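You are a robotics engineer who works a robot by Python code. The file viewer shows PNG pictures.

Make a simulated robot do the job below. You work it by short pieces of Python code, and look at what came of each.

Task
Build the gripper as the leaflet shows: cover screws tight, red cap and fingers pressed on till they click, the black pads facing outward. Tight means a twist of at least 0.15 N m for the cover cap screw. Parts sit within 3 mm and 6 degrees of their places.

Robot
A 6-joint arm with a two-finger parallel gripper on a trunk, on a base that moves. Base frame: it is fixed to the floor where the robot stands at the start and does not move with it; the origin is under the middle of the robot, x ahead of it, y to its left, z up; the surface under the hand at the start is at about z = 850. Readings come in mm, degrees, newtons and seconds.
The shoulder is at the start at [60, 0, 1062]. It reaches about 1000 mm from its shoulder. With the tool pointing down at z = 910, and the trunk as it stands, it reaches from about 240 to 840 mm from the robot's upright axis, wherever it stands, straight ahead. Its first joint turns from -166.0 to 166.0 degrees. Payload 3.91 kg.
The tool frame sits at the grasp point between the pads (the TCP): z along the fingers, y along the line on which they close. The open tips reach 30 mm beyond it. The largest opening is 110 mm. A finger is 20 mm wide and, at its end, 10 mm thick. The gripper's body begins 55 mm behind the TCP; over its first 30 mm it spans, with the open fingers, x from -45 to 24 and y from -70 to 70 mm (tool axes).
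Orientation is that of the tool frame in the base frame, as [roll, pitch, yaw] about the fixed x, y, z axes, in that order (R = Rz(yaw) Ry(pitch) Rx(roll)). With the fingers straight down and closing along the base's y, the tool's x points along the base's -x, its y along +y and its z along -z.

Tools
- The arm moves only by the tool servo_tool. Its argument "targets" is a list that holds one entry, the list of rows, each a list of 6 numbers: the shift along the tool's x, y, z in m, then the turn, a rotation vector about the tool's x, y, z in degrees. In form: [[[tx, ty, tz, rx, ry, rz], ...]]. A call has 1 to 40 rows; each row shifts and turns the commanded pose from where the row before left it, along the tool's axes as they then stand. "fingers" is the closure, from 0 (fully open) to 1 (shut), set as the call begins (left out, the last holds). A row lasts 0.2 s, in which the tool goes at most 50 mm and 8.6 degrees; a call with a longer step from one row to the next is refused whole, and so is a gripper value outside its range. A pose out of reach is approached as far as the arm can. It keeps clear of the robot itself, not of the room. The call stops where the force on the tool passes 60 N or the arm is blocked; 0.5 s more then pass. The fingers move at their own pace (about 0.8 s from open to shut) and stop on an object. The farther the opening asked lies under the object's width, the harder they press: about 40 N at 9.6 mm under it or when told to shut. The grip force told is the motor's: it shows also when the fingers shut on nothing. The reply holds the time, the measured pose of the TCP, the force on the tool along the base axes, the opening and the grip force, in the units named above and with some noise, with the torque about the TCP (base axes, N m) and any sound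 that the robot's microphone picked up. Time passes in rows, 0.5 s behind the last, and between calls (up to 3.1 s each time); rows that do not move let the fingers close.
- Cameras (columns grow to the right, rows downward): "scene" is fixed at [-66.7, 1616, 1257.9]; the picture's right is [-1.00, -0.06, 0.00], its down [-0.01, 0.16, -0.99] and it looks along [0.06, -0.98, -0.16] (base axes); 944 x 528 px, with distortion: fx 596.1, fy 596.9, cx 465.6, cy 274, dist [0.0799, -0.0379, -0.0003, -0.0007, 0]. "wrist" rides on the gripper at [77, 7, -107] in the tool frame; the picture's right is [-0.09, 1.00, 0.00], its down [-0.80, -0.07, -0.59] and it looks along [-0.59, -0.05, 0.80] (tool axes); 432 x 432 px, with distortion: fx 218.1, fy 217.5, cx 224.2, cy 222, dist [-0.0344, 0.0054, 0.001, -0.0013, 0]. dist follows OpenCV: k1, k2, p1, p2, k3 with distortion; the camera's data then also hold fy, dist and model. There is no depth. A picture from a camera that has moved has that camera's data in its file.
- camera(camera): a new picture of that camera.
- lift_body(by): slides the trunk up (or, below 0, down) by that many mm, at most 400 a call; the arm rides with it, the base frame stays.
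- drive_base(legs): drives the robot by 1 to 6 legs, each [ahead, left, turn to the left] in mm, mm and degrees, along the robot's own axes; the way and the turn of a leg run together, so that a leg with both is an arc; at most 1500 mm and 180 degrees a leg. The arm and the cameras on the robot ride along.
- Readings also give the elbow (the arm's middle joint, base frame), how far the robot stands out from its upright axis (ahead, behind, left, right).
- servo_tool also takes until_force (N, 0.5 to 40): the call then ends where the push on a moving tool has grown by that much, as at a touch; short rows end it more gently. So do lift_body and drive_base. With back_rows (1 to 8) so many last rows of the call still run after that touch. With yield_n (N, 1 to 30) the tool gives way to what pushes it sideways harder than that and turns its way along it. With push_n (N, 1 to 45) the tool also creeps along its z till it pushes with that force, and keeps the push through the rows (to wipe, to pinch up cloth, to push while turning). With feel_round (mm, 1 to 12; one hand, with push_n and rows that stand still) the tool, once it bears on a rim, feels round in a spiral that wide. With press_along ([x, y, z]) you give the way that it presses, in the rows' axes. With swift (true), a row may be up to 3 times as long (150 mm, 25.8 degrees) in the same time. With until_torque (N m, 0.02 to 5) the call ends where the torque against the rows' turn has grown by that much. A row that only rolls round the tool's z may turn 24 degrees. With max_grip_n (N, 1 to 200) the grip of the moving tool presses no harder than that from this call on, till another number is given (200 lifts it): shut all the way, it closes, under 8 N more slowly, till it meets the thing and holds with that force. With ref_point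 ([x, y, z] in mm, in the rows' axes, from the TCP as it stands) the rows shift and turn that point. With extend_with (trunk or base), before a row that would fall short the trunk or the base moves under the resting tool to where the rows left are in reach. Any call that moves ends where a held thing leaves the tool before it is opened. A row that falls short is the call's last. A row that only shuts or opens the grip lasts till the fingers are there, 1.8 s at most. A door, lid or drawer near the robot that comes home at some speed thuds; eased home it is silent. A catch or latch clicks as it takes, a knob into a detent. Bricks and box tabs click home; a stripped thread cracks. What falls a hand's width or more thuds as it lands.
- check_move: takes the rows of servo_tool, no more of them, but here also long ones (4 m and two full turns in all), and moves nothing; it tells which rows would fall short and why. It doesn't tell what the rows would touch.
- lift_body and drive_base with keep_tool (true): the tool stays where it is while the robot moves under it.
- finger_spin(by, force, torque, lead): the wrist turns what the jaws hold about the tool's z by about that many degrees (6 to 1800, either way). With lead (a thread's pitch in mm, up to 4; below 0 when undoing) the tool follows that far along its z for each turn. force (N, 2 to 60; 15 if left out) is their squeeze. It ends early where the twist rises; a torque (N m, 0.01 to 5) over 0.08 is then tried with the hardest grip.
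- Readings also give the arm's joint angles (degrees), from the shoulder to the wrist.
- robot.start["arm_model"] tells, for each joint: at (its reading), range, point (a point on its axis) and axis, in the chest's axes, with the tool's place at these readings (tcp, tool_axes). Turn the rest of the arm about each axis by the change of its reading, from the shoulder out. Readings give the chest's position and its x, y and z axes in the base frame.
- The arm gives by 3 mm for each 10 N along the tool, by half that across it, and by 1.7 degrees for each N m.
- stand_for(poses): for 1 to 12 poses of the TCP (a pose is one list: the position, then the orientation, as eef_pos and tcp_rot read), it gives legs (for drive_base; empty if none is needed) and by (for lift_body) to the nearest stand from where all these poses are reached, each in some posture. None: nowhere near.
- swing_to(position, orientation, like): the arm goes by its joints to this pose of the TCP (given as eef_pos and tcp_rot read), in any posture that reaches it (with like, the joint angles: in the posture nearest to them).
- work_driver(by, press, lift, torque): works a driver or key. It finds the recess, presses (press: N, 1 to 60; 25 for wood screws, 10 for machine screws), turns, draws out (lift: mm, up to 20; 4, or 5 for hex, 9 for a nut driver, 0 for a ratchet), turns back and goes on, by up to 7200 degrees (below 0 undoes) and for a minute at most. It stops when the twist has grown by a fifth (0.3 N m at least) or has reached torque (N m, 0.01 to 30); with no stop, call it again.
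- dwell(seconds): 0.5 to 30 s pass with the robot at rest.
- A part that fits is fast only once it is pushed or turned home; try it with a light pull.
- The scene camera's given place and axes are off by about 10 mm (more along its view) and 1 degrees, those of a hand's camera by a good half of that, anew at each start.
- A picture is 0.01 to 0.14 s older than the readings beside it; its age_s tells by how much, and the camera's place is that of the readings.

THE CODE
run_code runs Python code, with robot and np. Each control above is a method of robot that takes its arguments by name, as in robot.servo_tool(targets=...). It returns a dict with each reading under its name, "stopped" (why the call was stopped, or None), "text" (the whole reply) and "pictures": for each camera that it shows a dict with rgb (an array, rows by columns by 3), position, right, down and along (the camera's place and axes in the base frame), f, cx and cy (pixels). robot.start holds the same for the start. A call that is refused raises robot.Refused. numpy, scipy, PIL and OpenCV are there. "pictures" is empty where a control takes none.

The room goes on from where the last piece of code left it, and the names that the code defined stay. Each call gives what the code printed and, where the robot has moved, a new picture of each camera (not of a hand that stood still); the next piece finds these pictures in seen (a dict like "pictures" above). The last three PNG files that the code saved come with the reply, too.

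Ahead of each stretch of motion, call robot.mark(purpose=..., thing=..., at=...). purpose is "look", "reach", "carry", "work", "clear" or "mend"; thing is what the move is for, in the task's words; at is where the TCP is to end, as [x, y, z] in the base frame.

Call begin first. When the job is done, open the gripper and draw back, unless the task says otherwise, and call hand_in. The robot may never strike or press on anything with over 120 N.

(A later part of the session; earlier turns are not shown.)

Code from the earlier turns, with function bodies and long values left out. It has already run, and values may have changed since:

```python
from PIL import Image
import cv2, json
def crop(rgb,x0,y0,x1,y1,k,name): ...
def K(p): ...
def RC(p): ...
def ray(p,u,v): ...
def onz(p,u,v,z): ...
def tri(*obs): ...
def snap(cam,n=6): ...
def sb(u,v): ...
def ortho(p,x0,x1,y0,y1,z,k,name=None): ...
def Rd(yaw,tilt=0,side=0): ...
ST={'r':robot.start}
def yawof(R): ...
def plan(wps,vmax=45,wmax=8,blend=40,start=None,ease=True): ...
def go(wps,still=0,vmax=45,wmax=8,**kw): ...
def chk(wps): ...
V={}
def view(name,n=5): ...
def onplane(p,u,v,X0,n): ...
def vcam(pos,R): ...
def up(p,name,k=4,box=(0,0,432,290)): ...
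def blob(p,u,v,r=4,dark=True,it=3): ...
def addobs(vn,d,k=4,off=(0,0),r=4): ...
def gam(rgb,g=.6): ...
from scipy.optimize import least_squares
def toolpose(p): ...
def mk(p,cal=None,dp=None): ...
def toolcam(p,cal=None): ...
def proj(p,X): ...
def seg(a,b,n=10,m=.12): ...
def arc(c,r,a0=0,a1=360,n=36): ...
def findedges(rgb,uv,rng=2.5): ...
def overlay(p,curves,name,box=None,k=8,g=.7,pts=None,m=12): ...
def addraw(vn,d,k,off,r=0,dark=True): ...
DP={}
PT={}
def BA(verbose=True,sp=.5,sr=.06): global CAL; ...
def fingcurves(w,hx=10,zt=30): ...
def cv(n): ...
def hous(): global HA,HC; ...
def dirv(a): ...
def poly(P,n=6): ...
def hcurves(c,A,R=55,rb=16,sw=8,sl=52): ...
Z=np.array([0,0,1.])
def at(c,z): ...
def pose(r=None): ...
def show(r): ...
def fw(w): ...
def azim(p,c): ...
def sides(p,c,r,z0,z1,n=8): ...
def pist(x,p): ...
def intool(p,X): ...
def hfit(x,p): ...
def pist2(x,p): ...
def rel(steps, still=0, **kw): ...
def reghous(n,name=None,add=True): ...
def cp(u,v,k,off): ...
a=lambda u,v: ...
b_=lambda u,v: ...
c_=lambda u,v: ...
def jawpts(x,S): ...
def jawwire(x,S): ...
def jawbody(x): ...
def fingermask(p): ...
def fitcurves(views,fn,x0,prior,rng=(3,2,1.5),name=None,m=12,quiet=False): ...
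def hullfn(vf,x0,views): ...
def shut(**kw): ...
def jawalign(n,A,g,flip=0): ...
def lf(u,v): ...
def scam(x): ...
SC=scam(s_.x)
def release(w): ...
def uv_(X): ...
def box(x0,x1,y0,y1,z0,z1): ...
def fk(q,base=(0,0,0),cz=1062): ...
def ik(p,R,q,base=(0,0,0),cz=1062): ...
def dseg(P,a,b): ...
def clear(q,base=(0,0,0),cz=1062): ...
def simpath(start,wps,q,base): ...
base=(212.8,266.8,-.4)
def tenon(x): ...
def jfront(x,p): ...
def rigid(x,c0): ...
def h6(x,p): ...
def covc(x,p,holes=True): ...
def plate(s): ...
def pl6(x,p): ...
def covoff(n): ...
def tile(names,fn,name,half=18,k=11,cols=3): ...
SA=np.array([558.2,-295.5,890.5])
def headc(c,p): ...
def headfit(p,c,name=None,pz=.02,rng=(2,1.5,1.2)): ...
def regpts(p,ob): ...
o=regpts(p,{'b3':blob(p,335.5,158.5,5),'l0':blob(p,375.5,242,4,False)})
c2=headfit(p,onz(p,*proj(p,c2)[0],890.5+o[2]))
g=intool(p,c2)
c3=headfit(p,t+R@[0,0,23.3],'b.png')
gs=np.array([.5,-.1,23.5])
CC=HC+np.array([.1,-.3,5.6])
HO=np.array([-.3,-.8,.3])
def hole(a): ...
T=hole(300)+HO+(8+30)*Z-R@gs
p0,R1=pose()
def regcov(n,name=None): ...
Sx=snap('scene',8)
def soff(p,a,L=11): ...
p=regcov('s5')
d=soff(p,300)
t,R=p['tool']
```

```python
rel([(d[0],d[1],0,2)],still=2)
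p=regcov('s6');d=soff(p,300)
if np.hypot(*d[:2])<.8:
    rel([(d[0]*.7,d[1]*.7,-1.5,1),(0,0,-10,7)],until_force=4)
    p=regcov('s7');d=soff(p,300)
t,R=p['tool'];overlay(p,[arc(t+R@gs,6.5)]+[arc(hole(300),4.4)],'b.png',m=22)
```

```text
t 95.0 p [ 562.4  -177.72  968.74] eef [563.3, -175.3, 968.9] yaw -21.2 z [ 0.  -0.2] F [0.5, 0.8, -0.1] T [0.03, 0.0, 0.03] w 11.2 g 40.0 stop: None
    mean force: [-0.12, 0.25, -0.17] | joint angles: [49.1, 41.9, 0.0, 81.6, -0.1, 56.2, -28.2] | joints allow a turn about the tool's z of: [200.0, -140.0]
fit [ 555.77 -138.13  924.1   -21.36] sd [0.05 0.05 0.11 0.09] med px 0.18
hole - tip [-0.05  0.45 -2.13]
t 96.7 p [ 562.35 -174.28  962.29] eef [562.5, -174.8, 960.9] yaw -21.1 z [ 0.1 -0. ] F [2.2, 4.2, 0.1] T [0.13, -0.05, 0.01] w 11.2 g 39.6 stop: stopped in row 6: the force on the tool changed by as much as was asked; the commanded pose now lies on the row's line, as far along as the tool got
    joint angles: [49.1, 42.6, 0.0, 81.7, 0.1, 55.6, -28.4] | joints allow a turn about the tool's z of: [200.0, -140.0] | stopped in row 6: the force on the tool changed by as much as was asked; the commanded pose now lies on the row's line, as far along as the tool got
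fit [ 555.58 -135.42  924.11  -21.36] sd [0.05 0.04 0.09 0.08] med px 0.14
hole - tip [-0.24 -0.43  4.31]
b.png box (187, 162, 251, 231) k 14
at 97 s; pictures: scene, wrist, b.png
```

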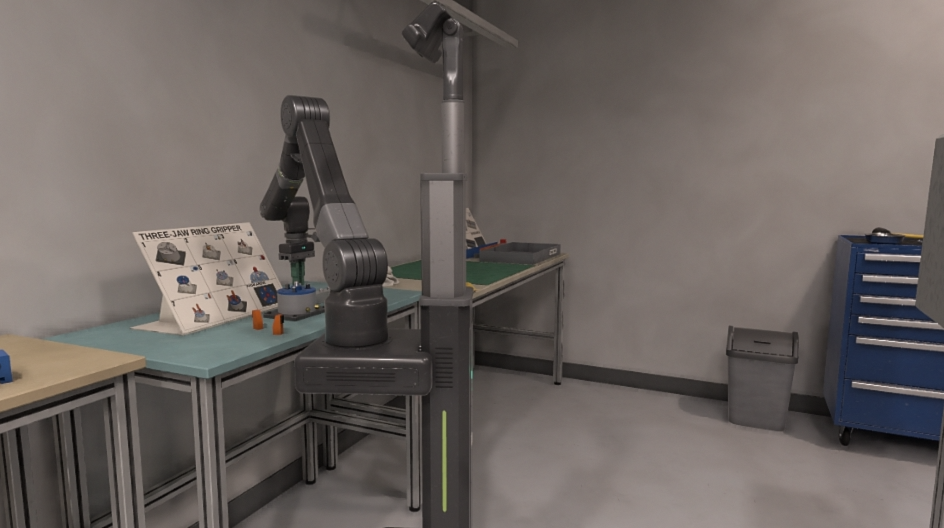

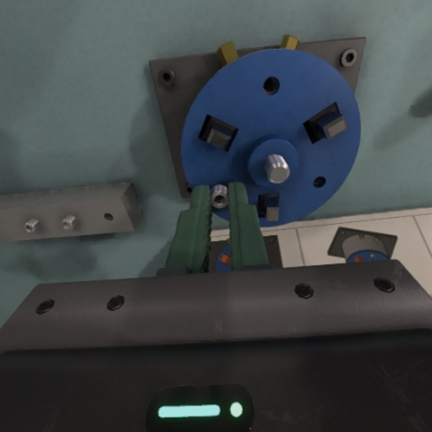

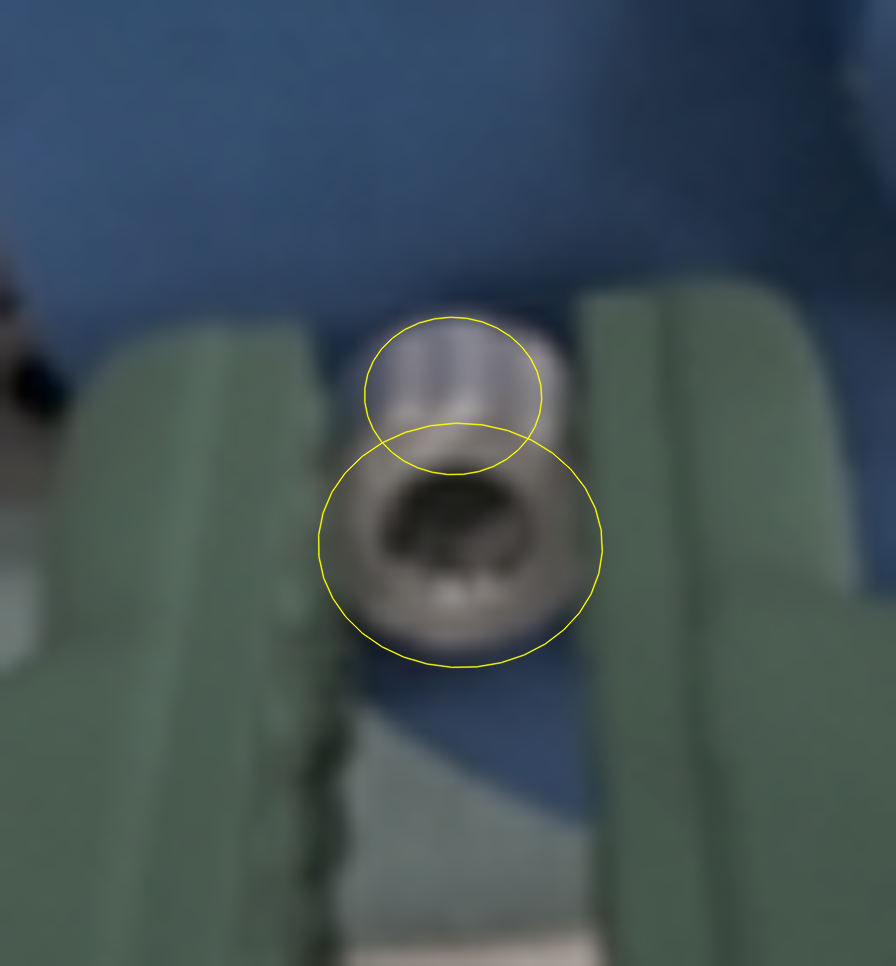

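```python
def side(names,box=(202,172,238,218),k=12,name='a.png',g=.7):
    x0,y0,x1,y1=box
    ims=[cv2.resize(gam(V[n]['rgb'],g)[y0:y1,x0:x1],None,fx=k,fy=k,interpolation=cv2.INTER_CUBIC) for n in names]
    im=np.hstack(ims)
    for y in range(0,im.shape[0],5*k): im[y,::6]=(255,255,0)
    Image.fromarray(im).save(name)
side(['s3','s6','s7'])
```

```text
at 97 s; pictures: a.png
```

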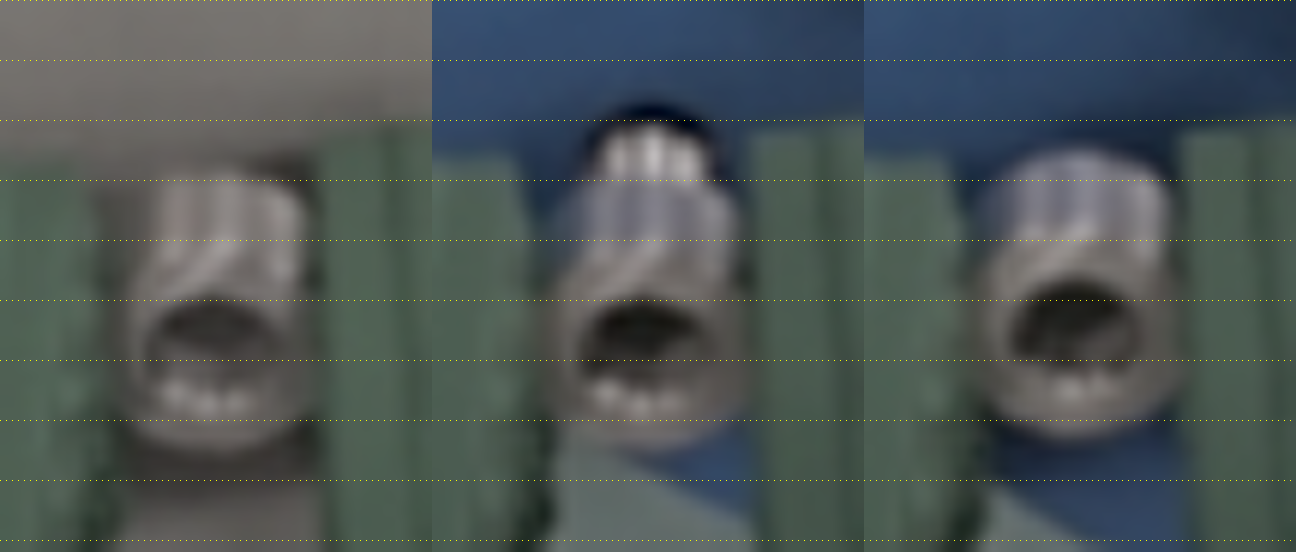

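```python
t,R=pose()
robot.mark(purpose='work',thing='first cover screw',at=[float(v) for v in t-6*Z])
rel([(.3,.6,-.5,1)],still=2)
r=show(robot.finger_spin(by=1800,force=20,torque=.3,lead=1.25))
p=regcov('s8');t,R=p['tool'];print(t-hole(300))
overlay(p,headc(hole(300)+8*Z,p),'b.png',m=30)
```

```text
t 97.4 p [ 562.37 -174.32  962.22] eef [562.4, -174.8, 960.9] yaw -21.1 z [ 0.1 -0. ] F [0.8, 5.0, 2.0] T [0.1, 0.0, 0.03] w 11.2 g 40.0 stop: None
    mean force: [0.9, 3.85, 2.64] | joint angles: [49.1, 42.6, 0.0, 81.7, 0.1, 55.6, -28.4] | joints allow a turn about the tool's z of: [200.0, -140.0]
t 161.5 p [ 561.29 -174.98  959.52] eef [561.4, -174.9, 959.7] yaw 158.0 z [0.  0.1] F [0.3, -0.5, 0.4] T [0.0, 0.0, 0.02] w 20.4 g 0.1 stop: None
    mean force: [0.56, 0.21, -0.56] | joint angles: [49.2, 42.7, 0.0, 82.1, 0.1, 55.2, 152.4] | fingers rolled: 1620.0 | strokes: 10
fit [ 554.55 -135.05  923.89  -20.94] sd [0.05 0.09 0.12 0.17] med px 0.11
[ 0.66 -0.71 35.64]
b.png box (179, 154, 259, 237) k 14
at 162 s; pictures: scene, wrist, b.png
```

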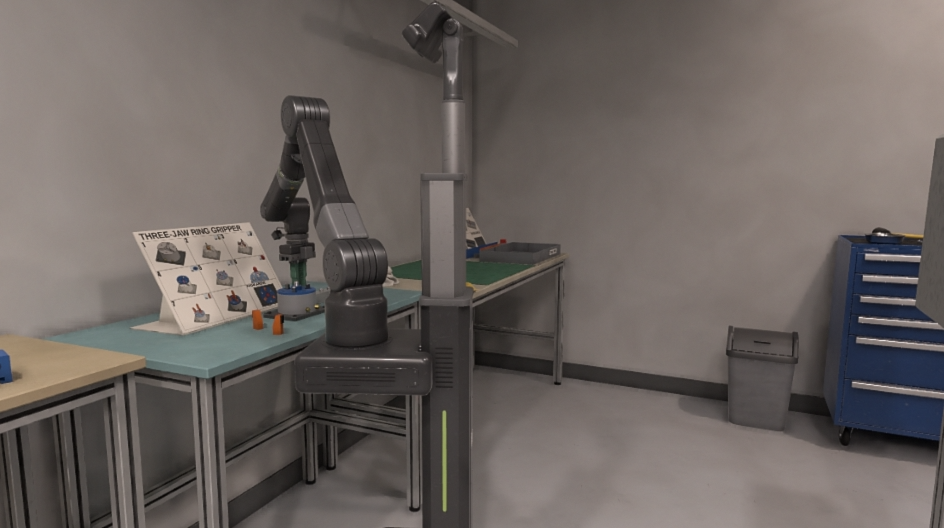

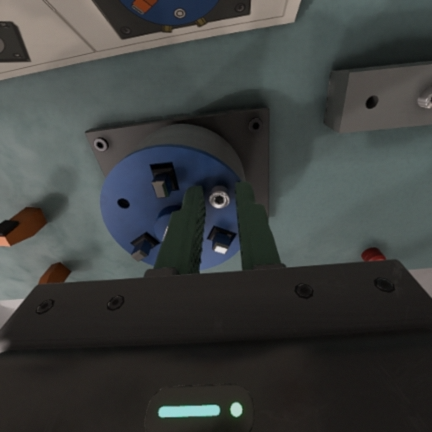

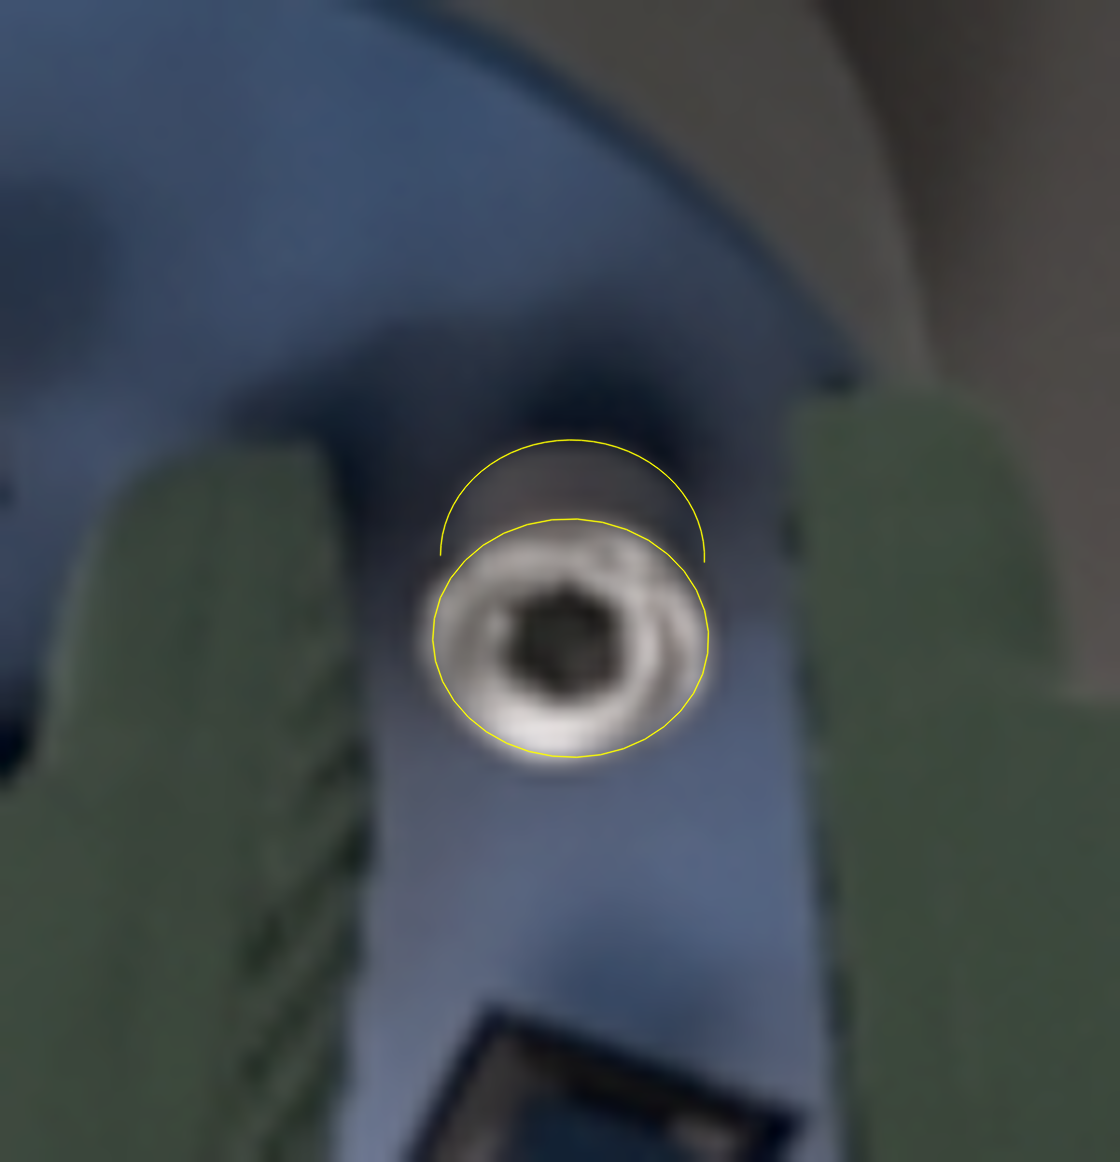

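```python
print(r['text'])
def headz(p,a,name=None):
    def fn(x,p):
        c=hole(a)+np.array([x[0],x[1],8+x[2]]);az=azim(p,c);return [arc(c,6.5,az+60,az+300,24),arc(c,3.3,0,340,18)]
    return fitcurves([p],fn,[0,0,0],[.2,.2,3],rng=(2,1.5,1.2),name=name,m=20)
headz(p,300)
Sx=snap('scene',8);overlay(dict(SC,rgb=Sx['rgb']),[(hole(300)+l*Z)[None] for l in(0,8)],'c.png',box=(270,262,325,305),k=18)
```

```text
t: 161.5
eef_pos: [561.4, -174.9, 959.7]
tcp_rot: [-179.9, 0.1, -22.0]
ft_force: [0.3, -0.5, 0.4]
mean force: [0.56, 0.21, -0.56]
wrist_torque: [0.0, 0.0, 0.02]
width: 20.4
finger_force: 0.1
joint angles: [49.2, 42.7, 0.0, 82.1, 0.1, 55.2, 152.4]
elbow: [437.9, 75.7, 1411.4]
trunk travel left (down, up): [-477.0, 63.0]
robot x, y, heading: [212.9, 266.8, -0.5]
stands out: [460.0, 280.0, 280.0, 500.0]
chest position: [212.0, 265.5, 1061.4]
chest axes: [[1.0, -0.0066, -0.0006], [0.0066, 1.0, 0.0015], [0.0006, -0.0015, 1.0]]
fingers rolled: 1620.0
strokes: 10
fit [0.03 0.23 0.25] sd [0.19 0.13 0.38] med px 0.23
c.png box (270, 262, 325, 305) k 18
at 162 s; pictures: c.png
```

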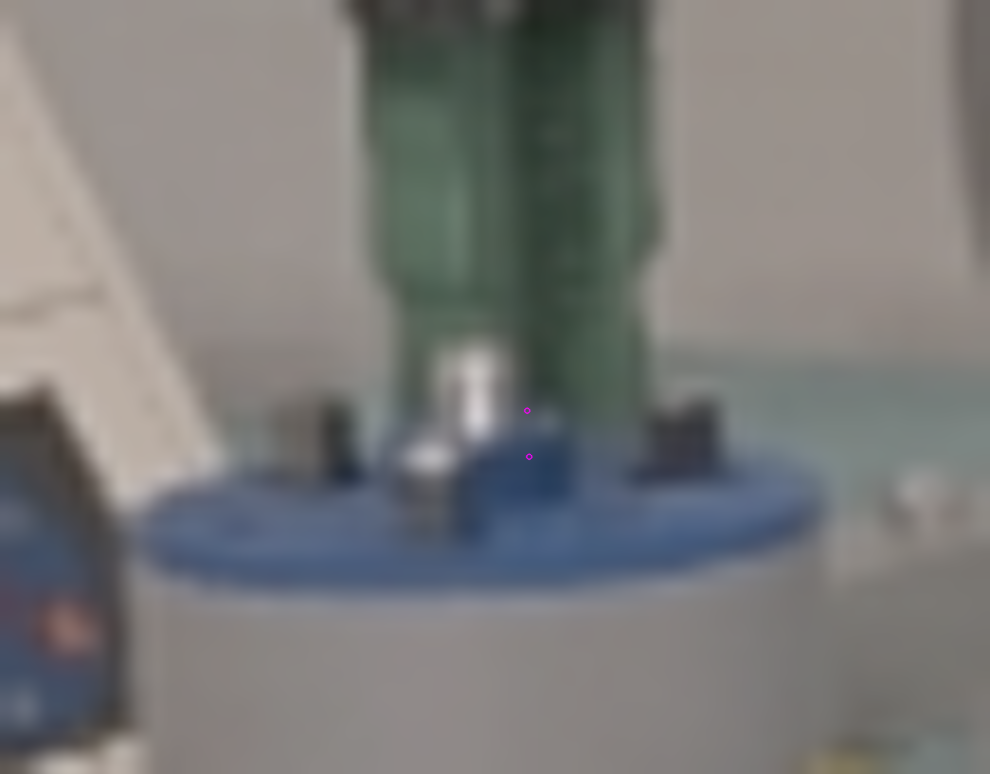

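```python
rel([(-.5,.4,-4,2)])
r=show(robot.finger_spin(by=720,force=20,torque=.3,lead=1.25))
p=regcov('s9');t,R=p['tool'];print(t-hole(300));headz(p,300,'a.png')
```

```text
t 162.1 p [ 561.11 -174.41  957.16] eef [560.3, -173.8, 956.1] yaw 158.0 z [-0.1  0.2] F [-2.7, -1.2, 3.0] T [-0.06, 0.08, -0.04] w 20.5 g 0.6 stop: None
    joint angles: [49.2, 43.0, 0.0, 82.2, 0.0, 54.8, 152.5] | joints allow a turn about the tool's z of: [20.0, -320.0]
t 191.0 p [ 560.64 -175.17  957.67] eef [561.2, -173.9, 958.4] yaw -116.8 z [-0.3  0.1] F [0.5, -1.2, 0.0] T [-0.02, -0.01, 0.0] w 19.7 g 0.1 stop: it turns too hard, or the strokes slip, at about 0.18 N m
    mean force: [0.75, -0.17, -0.32] | joint angles: [49.2, 42.9, 0.0, 82.1, -0.2, 55.0, 67.4] | fingers rolled: 323.0 | strokes: 5 | stopped: it turns too hard, or the strokes slip, at about 0.18 N m
fit [ 554.77 -136.41  924.24  -21.14] sd [0.06 0.04 0.09 0.08] med px 0.16
[-0.22  0.46 33.43]
fit [-0.04  0.29 -0.47] sd [0.17 0.27 0.52] med px 0.14
a.png box (190, 174, 250, 227) k 14
at 191 s; pictures: scene, wrist, a.png
```

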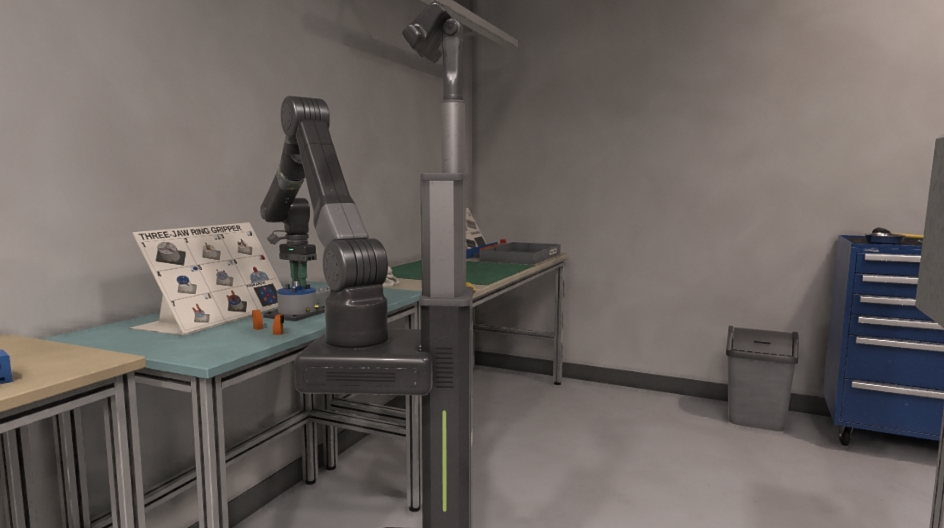

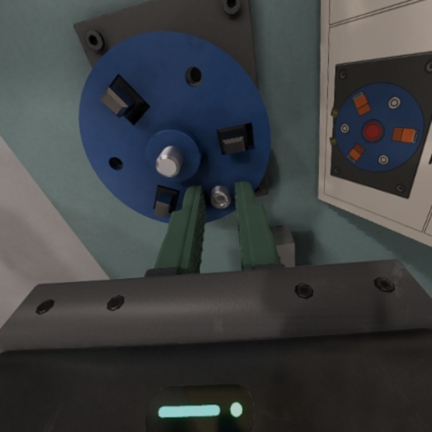

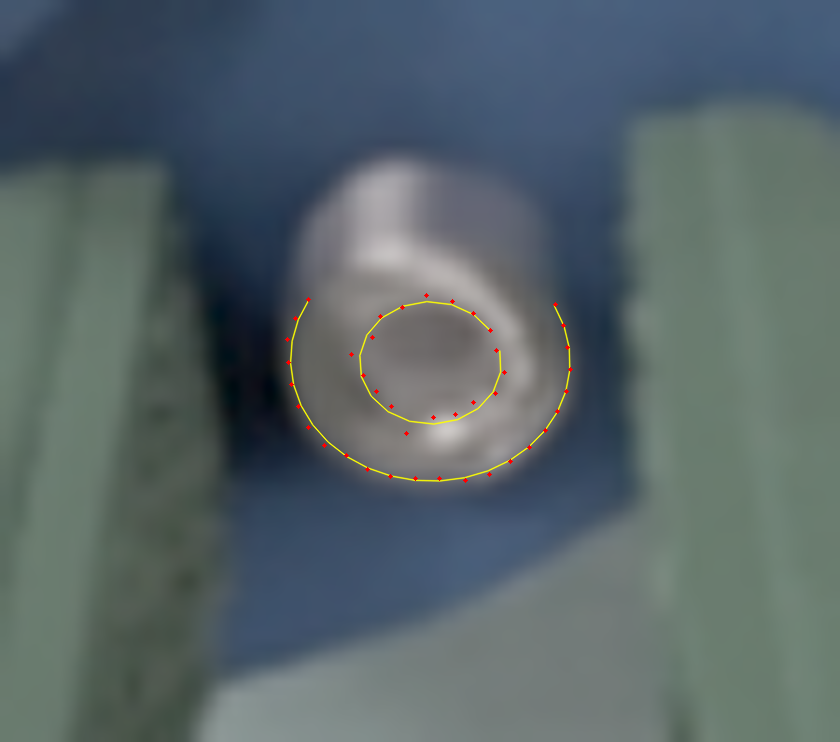

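```python
SB0=SA+np.array([-14.8,-37,0]);SC0=SA+np.array([-28.8,-74.2,0])
t,R=pose();robot.mark(purpose='clear',thing='first cover screw',at=[float(v) for v in at(t,990)])
Rb=Rd(HA);T=SB0+[-.3,-.8,41]
robot.mark(purpose='reach',thing='second cover screw',at=[float(v) for v in SB0+23.5*Z])
wp=[(at(t,988),R,20),((556,-230,1005),Rd(-80)),(at(T+[2,15,0],980),Rd(-30)),(T,Rb,20)]
simpath(pose(),wp,np.array(ST['r']['joint angles']),base)
go(wp,still=2,fingers=fw(28))
view('t1');p=cv('t1');overlay(p,headc(SB0+HO,p)+headc(SC0+HO,p)+[PT['b3'][None]+HO,arc(SA-8*Z+HO,4.4)],'a.png',m=25)
```

```text
17 rows {'fing': 87, 'neck': 123, 'fore': 115, 'mid': 166, 'cam': 156, 'body': 83} umax 712 
 qmin [ 49.  41.   0.  54.  -0.  56. -39.] qmax [60. 59.  0. 82. -0. 70. 67.] maxstep 8.9
t 195.0 p [ 544.22 -331.96  930.33] eef [544.3, -331.4, 930.5] yaw -21.0 z [ 0.2 -0.4] F [0.2, 0.3, 0.5] T [0.0, 0.01, -0.01] w 27.9 g 0.0 stop: None
    mean force: [0.27, 0.15, 0.0] | joint angles: [59.4, 58.7, 0.0, 55.1, 0.1, 65.6, -38.8] | joints allow a turn about the tool's z of: [210.0, -130.0]
a.png box (127, 121, 400, 226) k 4
at 195 s; pictures: scene, wrist, a.png
```

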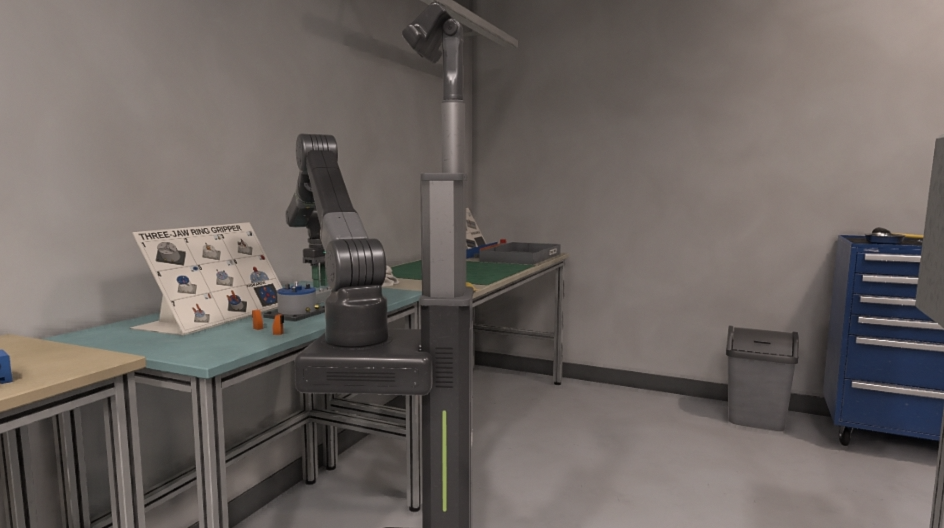

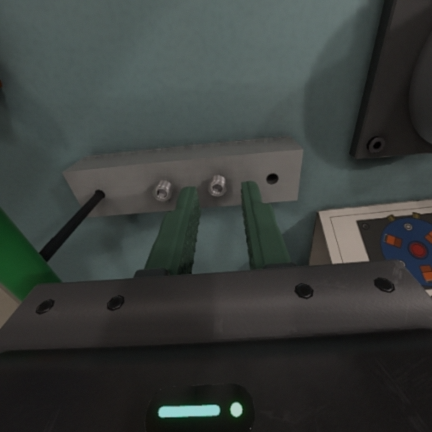

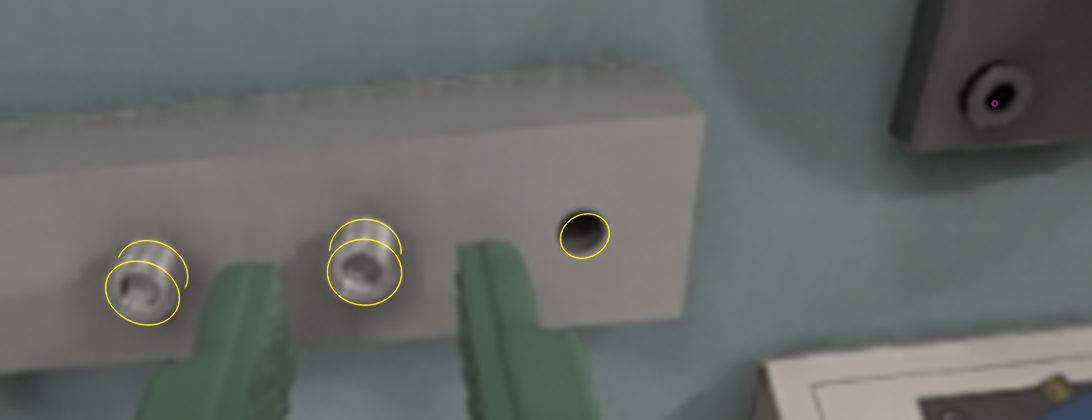

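```python
o=regpts(p,{'b3':blob(p,377,145,5),'l0':blob(p,408,227,4,False)})
c=headfit(p,at(SB0+HO,890.5+o[2]))
t,R=p['tool'];d=c+23.5*Z-t;print(d)
rel([(d[0]*.7,d[1]*.7,d[2]*.6,2),(0,0,d[2]*.4,2)],still=1)
view('t2');p=cv('t2');t,R=p['tool']
uv=proj(p,[PT['b3']+o,PT['l0']+o]);o=regpts(p,{'b3':blob(p,*uv[0],5),'l0':blob(p,*uv[1],4.5,False)})
c2=headfit(p,at(t,890.5+o[2]),'a.png',rng=(3,2,1.5,1.2));g=intool(p,c2);print(g)
d=R@np.array([g[0]*.6,g[1]*.6,g[2]-23.5])
rel([(d[0],d[1],d[2],1)],still=3,fingers=1)
view('t3');p=cv('t3');t,R=p['tool'];c3=headfit(p,t+R@[0,0,23.5],'b.png');gs=intool(p,c3);print(gs)
```

```text
reg [-0.86  0.52  0.28] [ 0.18  0.1  -0.23 -0.06]
fit [ 542.28 -333.55  890.78] sd [0.07 0.06 0.02] med px 0.13
[ -1.94  -1.59 -16.04]
t 196.2 p [ 540.6  -334.81  915.32] eef [542.3, -334.0, 916.8] yaw -21.0 z [ 0.3 -0.5] F [0.4, 0.1, 0.2] T [0.01, -0.03, -0.01] w 27.9 g 0.2 stop: None
    joint angles: [59.6, 59.8, 0.0, 55.3, 0.1, 64.2, -39.0] | joints allow a turn about the tool's z of: [210.0, -130.0]
reg [-1.97 -0.67 -0.4 ] [ 0.39  0.26 -0.34 -0.19]
fit [ 540.96 -334.69  890.1 ] sd [0.06 0.06 0.02] med px 0.14
a.png box (194, 169, 246, 224) k 14
[-0.11  0.39 25.22]
t 197.1 p [ 541.79 -333.66  914.11] eef [542.5, -333.3, 914.6] yaw -21.1 z [ 0.3 -0.3] F [0.4, -0.3, 1.2] T [-0.02, -0.02, -0.04] w 11.6 g 40.0 stop: None
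    mean force: [0.32, -0.28, 1.39] | joint angles: [59.7, 59.9, 0.0, 55.4, 0.1, 64.1, -39.0] | joints allow a turn about the tool's z of: [210.0, -130.0]
fit [ 542.5  -334.05  890.61] sd [0.08 0.12 0.02] med px 0.07
b.png box (193, 171, 245, 226) k 14
[-0.63 -0.04 23.51]
at 197 s; pictures: scene, wrist, a.png, b.png
```

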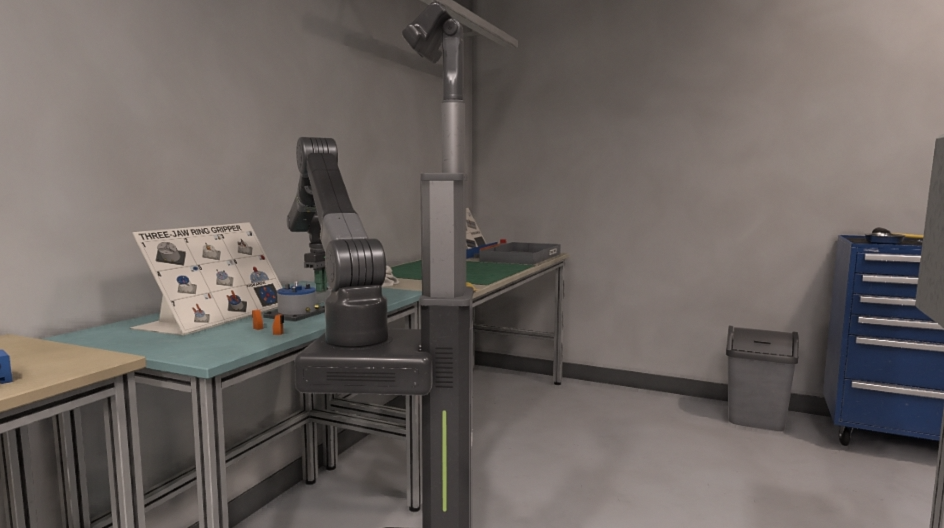

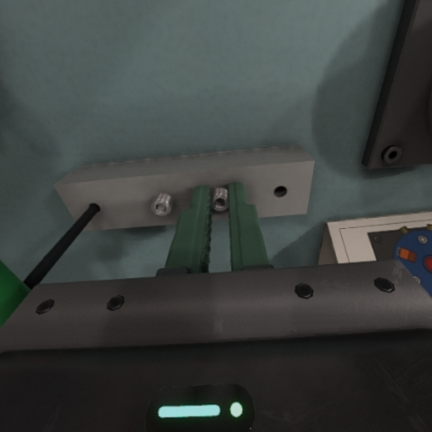

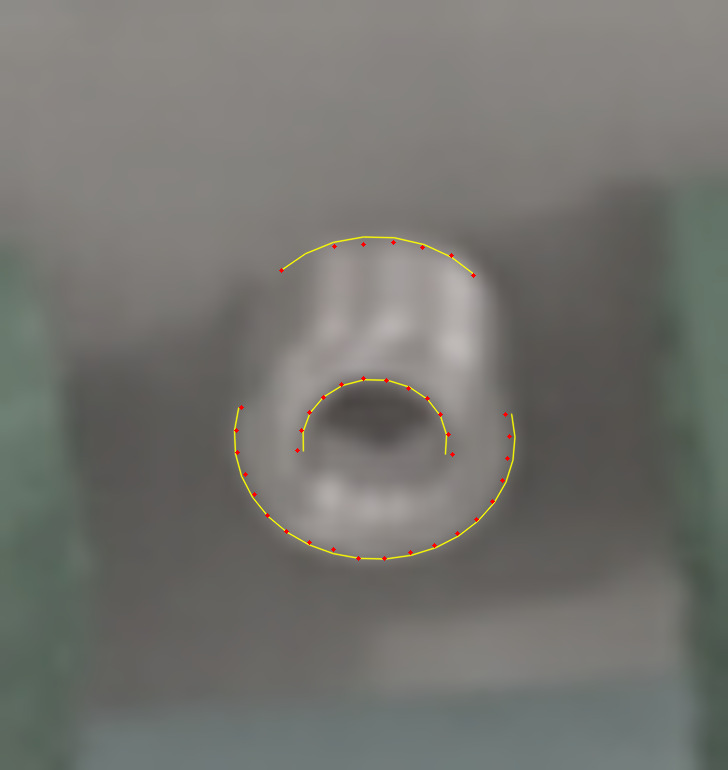

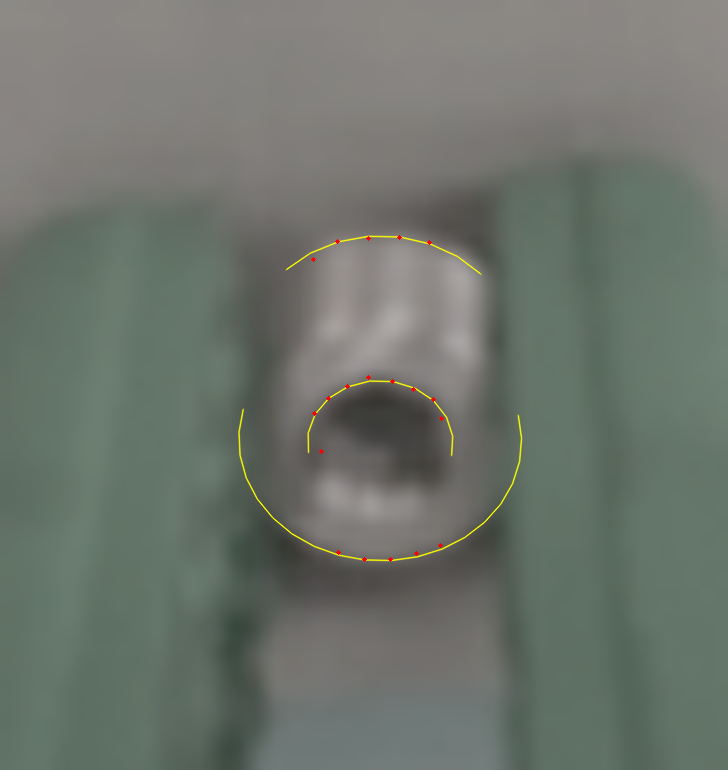

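```python
R=Rd(112);T=hole(60)+HO+(8+11+9)*Z-R@gs
robot.mark(purpose='carry',thing='second cover screw',at=[float(v) for v in T-14*Z])
p0,R1=pose()
wp=[(p0+22*Z,R1,12),(at(p0+.15*(T-p0),995),Rd(0)),(at(p0+.7*(T-p0),1018),Rd(70)),(T+28*Z,R,25),(T,R,10)]
simpath(pose(),wp,np.array(ST['r']['joint angles']),base)
go(wp,still=2)
def regcov(n,name=None):
    view(n);p=cv(n)
    def fn(x,p):
        c=np.array(x[:3]);a0=azim(p,c)
        return [arc(c,56,a0+65,a0+295,50)]+[arc(c+dirv(x[3]+a)*40,4.38,0,340,18) for a in FREE]+[arc(c-5.6*Z,56,a0-40,a0+40,14)]
    x=fitcurves([p],fn,np.r_[CC+HO,HA],[3,3,2,.3],rng=(5,3,2,1.5),name=name);DP[n]=np.r_[CC-x[:3],0,0,0];return cv(n)
FREE=[180]
p=regcov('t4','a.png');d=soff(p,60)
rel([(d[0]*.8,d[1]*.8,(d[2]+2.5),3)],still=2)
p=regcov('t5');d=soff(p,60)
t,R=p['tool'];overlay(p,[arc(t+R@(gs+[0,0,19]),3.7,yawof(R)+90,yawof(R)+270)]+[arc(hole(60),4.4)],'b.png',m=22)
```

```text
24 rows {'fing': 84, 'neck': 119, 'fore': 110, 'mid': 162, 'cam': 131, 'body': 78} umax 710 
 qmin [  42.   35.    0.   55.   -0.   54. -154.] qmax [ 60.  60.   0.  88.   0.  70. -39.] maxstep 7.0
t 202.4 p [ 588.47 -112.96  975.52] eef [587.6, -111.5, 975.0] yaw 111.9 z [-0.4  0.2] F [-0.6, -0.7, 0.3] T [0.02, 0.02, 0.01] w 11.6 g 40.2 stop: None
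    mean force: [0.21, 0.08, -0.09] | joint angles: [42.0, 38.0, 0.0, 87.7, -0.2, 54.6, -154.1] | joints allow a turn about the tool's z of: [320.0, -10.0]
fit [ 555.29 -135.24  923.94  -21.22] sd [0.08 0.05 0.12 0.24] med px 0.12
a.png box (183, 61, 365, 239) k 6
hole - tip [-1.66  2.39 -9.07]
t 203.5 p [ 587.23 -110.03  969.75] eef [587.3, -109.7, 968.7] yaw 111.9 z [-0.3  0.3] F [-0.5, 1.1, -0.2] T [-0.04, -0.01, -0.02] w 11.6 g 39.7 stop: None
    mean force: [-0.2, -0.25, -0.28] | joint angles: [41.9, 38.4, 0.0, 88.4, -0.2, 53.4, -154.0] | joints allow a turn about the tool's z of: [320.0, -10.0]
fit [ 555.27 -134.21  924.8   -21.16] sd [0.08 0.05 0.11 0.25] med px 0.16
hole - tip [-0.53  0.44 -2.45]
b.png box (192, 160, 248, 214) k 14
at 204 s; pictures: scene, wrist, a.png, b.png
```

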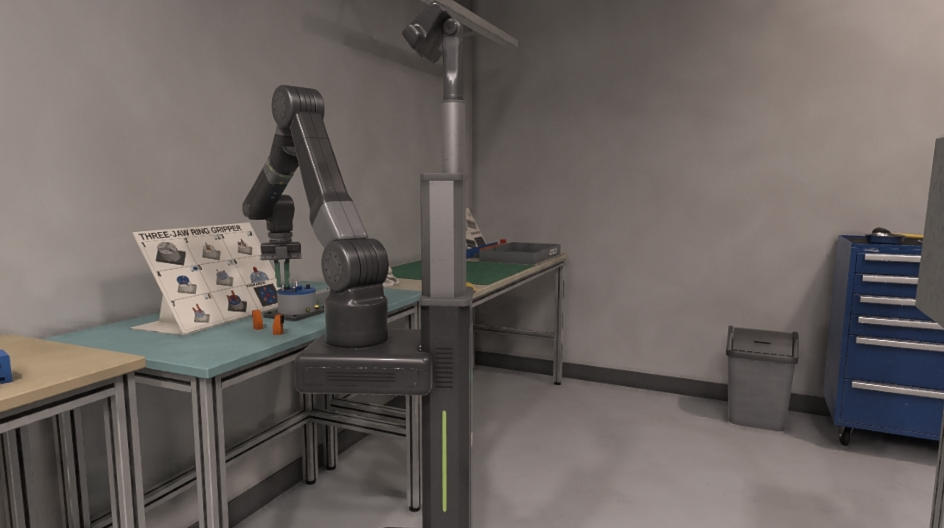

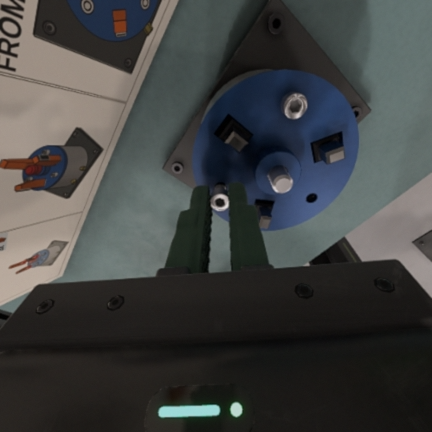

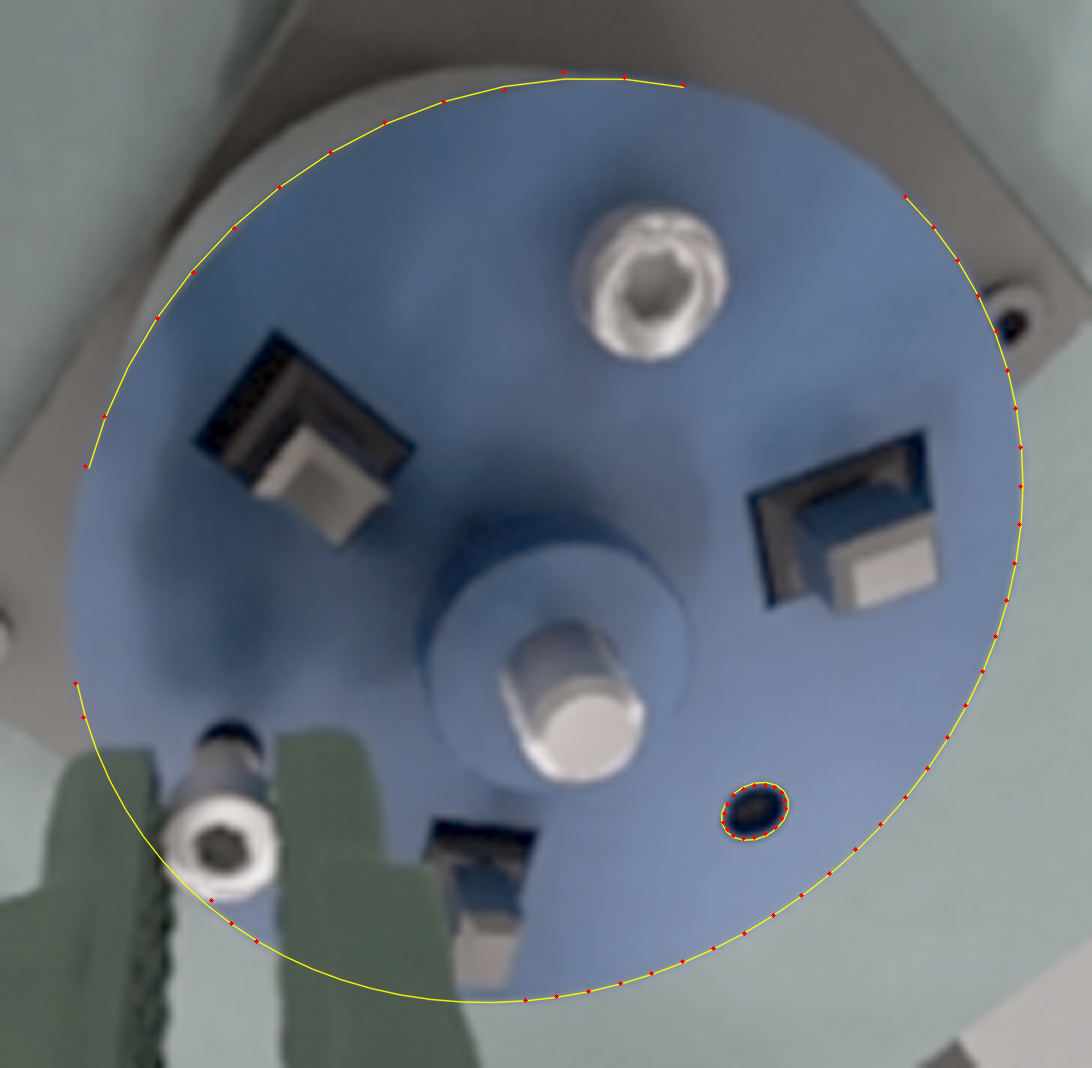

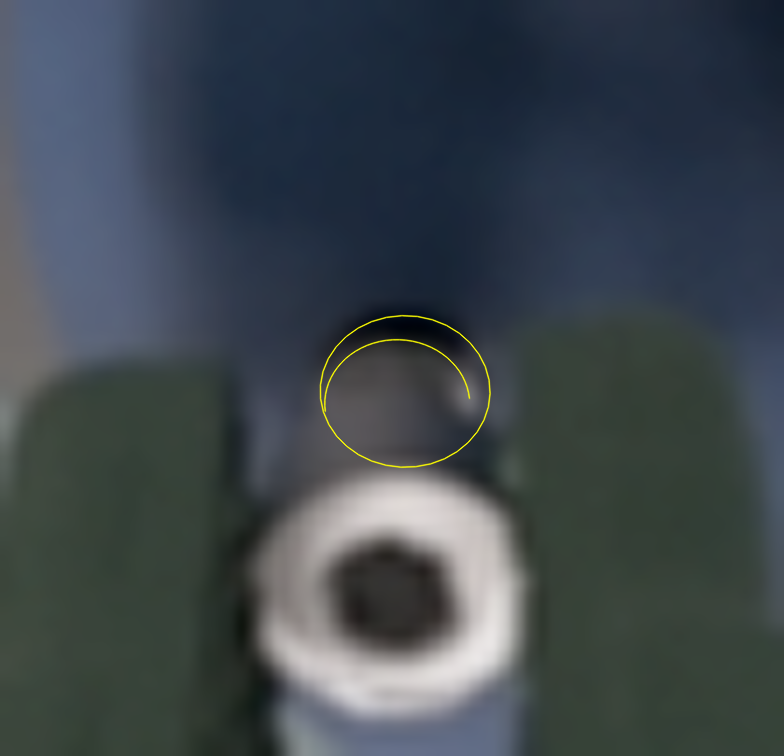

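```python
rel([(-.4,.3,-1.5,1),(0,0,-9,6)],until_force=4)
p=regcov('t6');d=soff(p,60);side(['t3','t5','t6'])
```

```text
t 205.3 p [ 586.64 -111.35  960.97] eef [586.3, -109.7, 962.1] yaw 111.8 z [-0.2  0.1] F [-2.5, 0.1, -0.8] T [-0.01, 0.01, 0.0] w 11.6 g 40.1 stop: stopped in row 6: the force on the tool changed by as much as was asked; the commanded pose now lies on the row's line, as far along as the tool got
    joint angles: [41.9, 39.0, 0.0, 88.7, -0.2, 52.5, -153.9] | joints allow a turn about the tool's z of: [320.0, -10.0] | stopped in row 6: the force on the tool changed by as much as was asked; the commanded pose now lies on the row's line, as far along as the tool got
fit [ 555.21 -135.66  922.86  -21.25] sd [0.08 0.04 0.11 0.23] med px 0.15
hole - tip [-0.02  0.41  4.39]
at 205 s; pictures: scene, wrist, a.png
```

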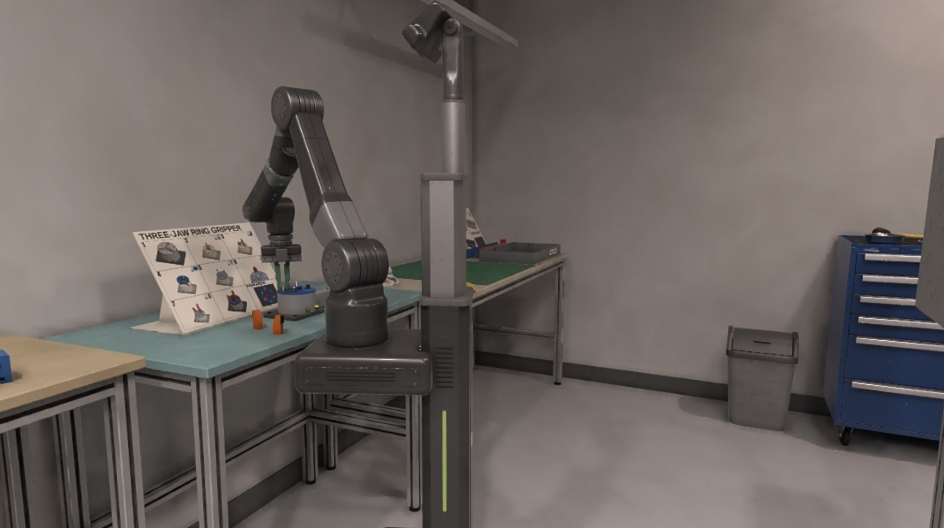

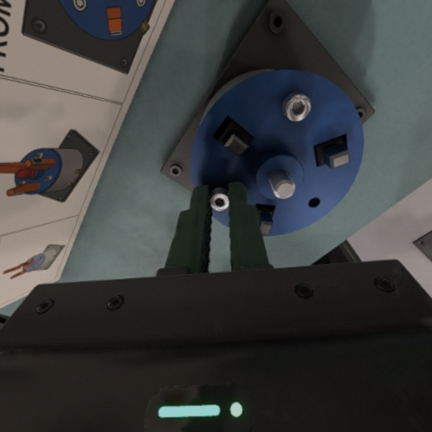

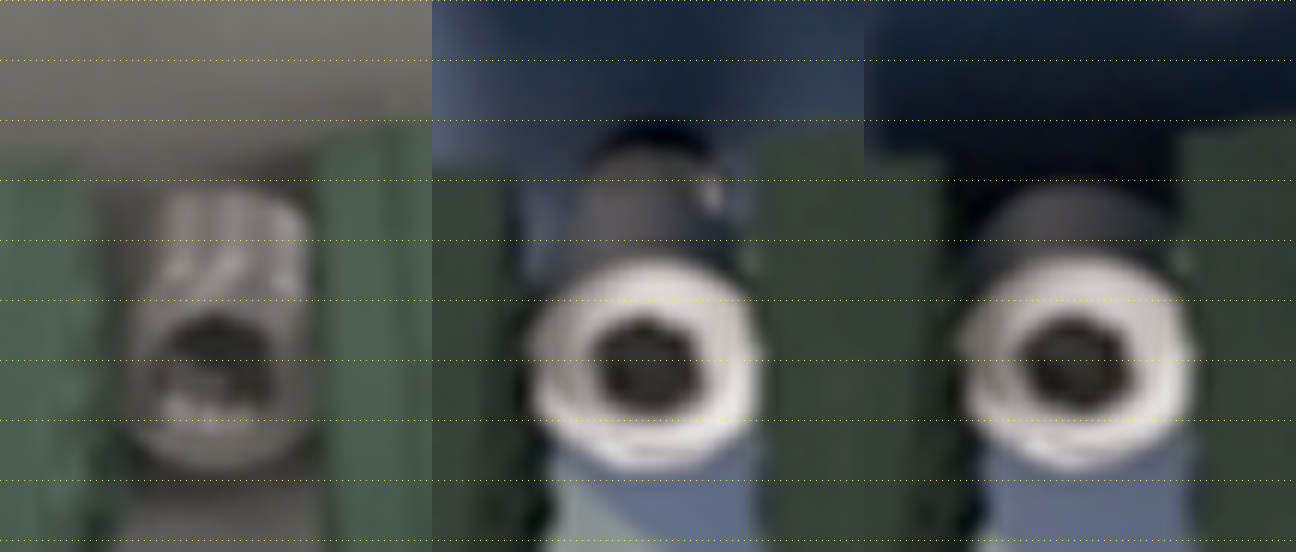

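```python
t,R=pose();robot.mark(purpose='work',thing='second cover screw',at=[float(v) for v in t])
show(robot.servo_tool(targets=[[[0,0,.0005,0,0,4],[0,0,.0005,0,0,8]]+[[0,0,.00003,0,0,8]]*10],ref_point=[float(gs[0]),0,30]))
p=regcov('t7');d=soff(p,60)
show(robot.servo_tool(targets=[[[0,0,-.0012,0,0,0]]*2+[[0.]*6]*3]))
p=regcov('t8');d=soff(p,60);side(['t6','t7','t8'])
```

```text
t 208.1 p [ 586.14 -110.62  961.25] eef [586.1, -109.5, 961.7] yaw 20.0 z [-0.1 -0.3] F [0.1, -2.0, 4.1] T [0.0, 0.02, 0.04] w 11.6 g 40.1 stop: None
    joint angles: [41.8, 38.9, 0.0, 89.1, -0.4, 51.8, -62.0] | joints allow a turn about the tool's z of: [230.0, -110.0]
fit [ 555.75 -136.06  923.99  -22.87] sd [0.06 0.07 0.12 0.16] med px 0.26
hole - tip [0.12 0.03 5.25]
t 209.1 p [ 586.11 -110.64  961.31] eef [586.1, -109.5, 961.7] yaw 19.9 z [-0.1 -0.3] F [-0.7, -4.3, -4.0] T [-0.09, 0.03, -0.02] w 11.6 g 39.9 stop: None
    mean force: [0.09, -4.06, -3.94] | joint angles: [41.8, 38.8, 0.0, 89.2, -0.4, 51.8, -61.8] | joints allow a turn about the tool's z of: [230.0, -110.0]
fit [ 555.76 -136.12  924.05  -22.7 ] sd [0.06 0.07 0.11 0.15] med px 0.24
hole - tip [ 0.18 -0.02  5.25]
at 209 s; pictures: scene, wrist, a.png
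```

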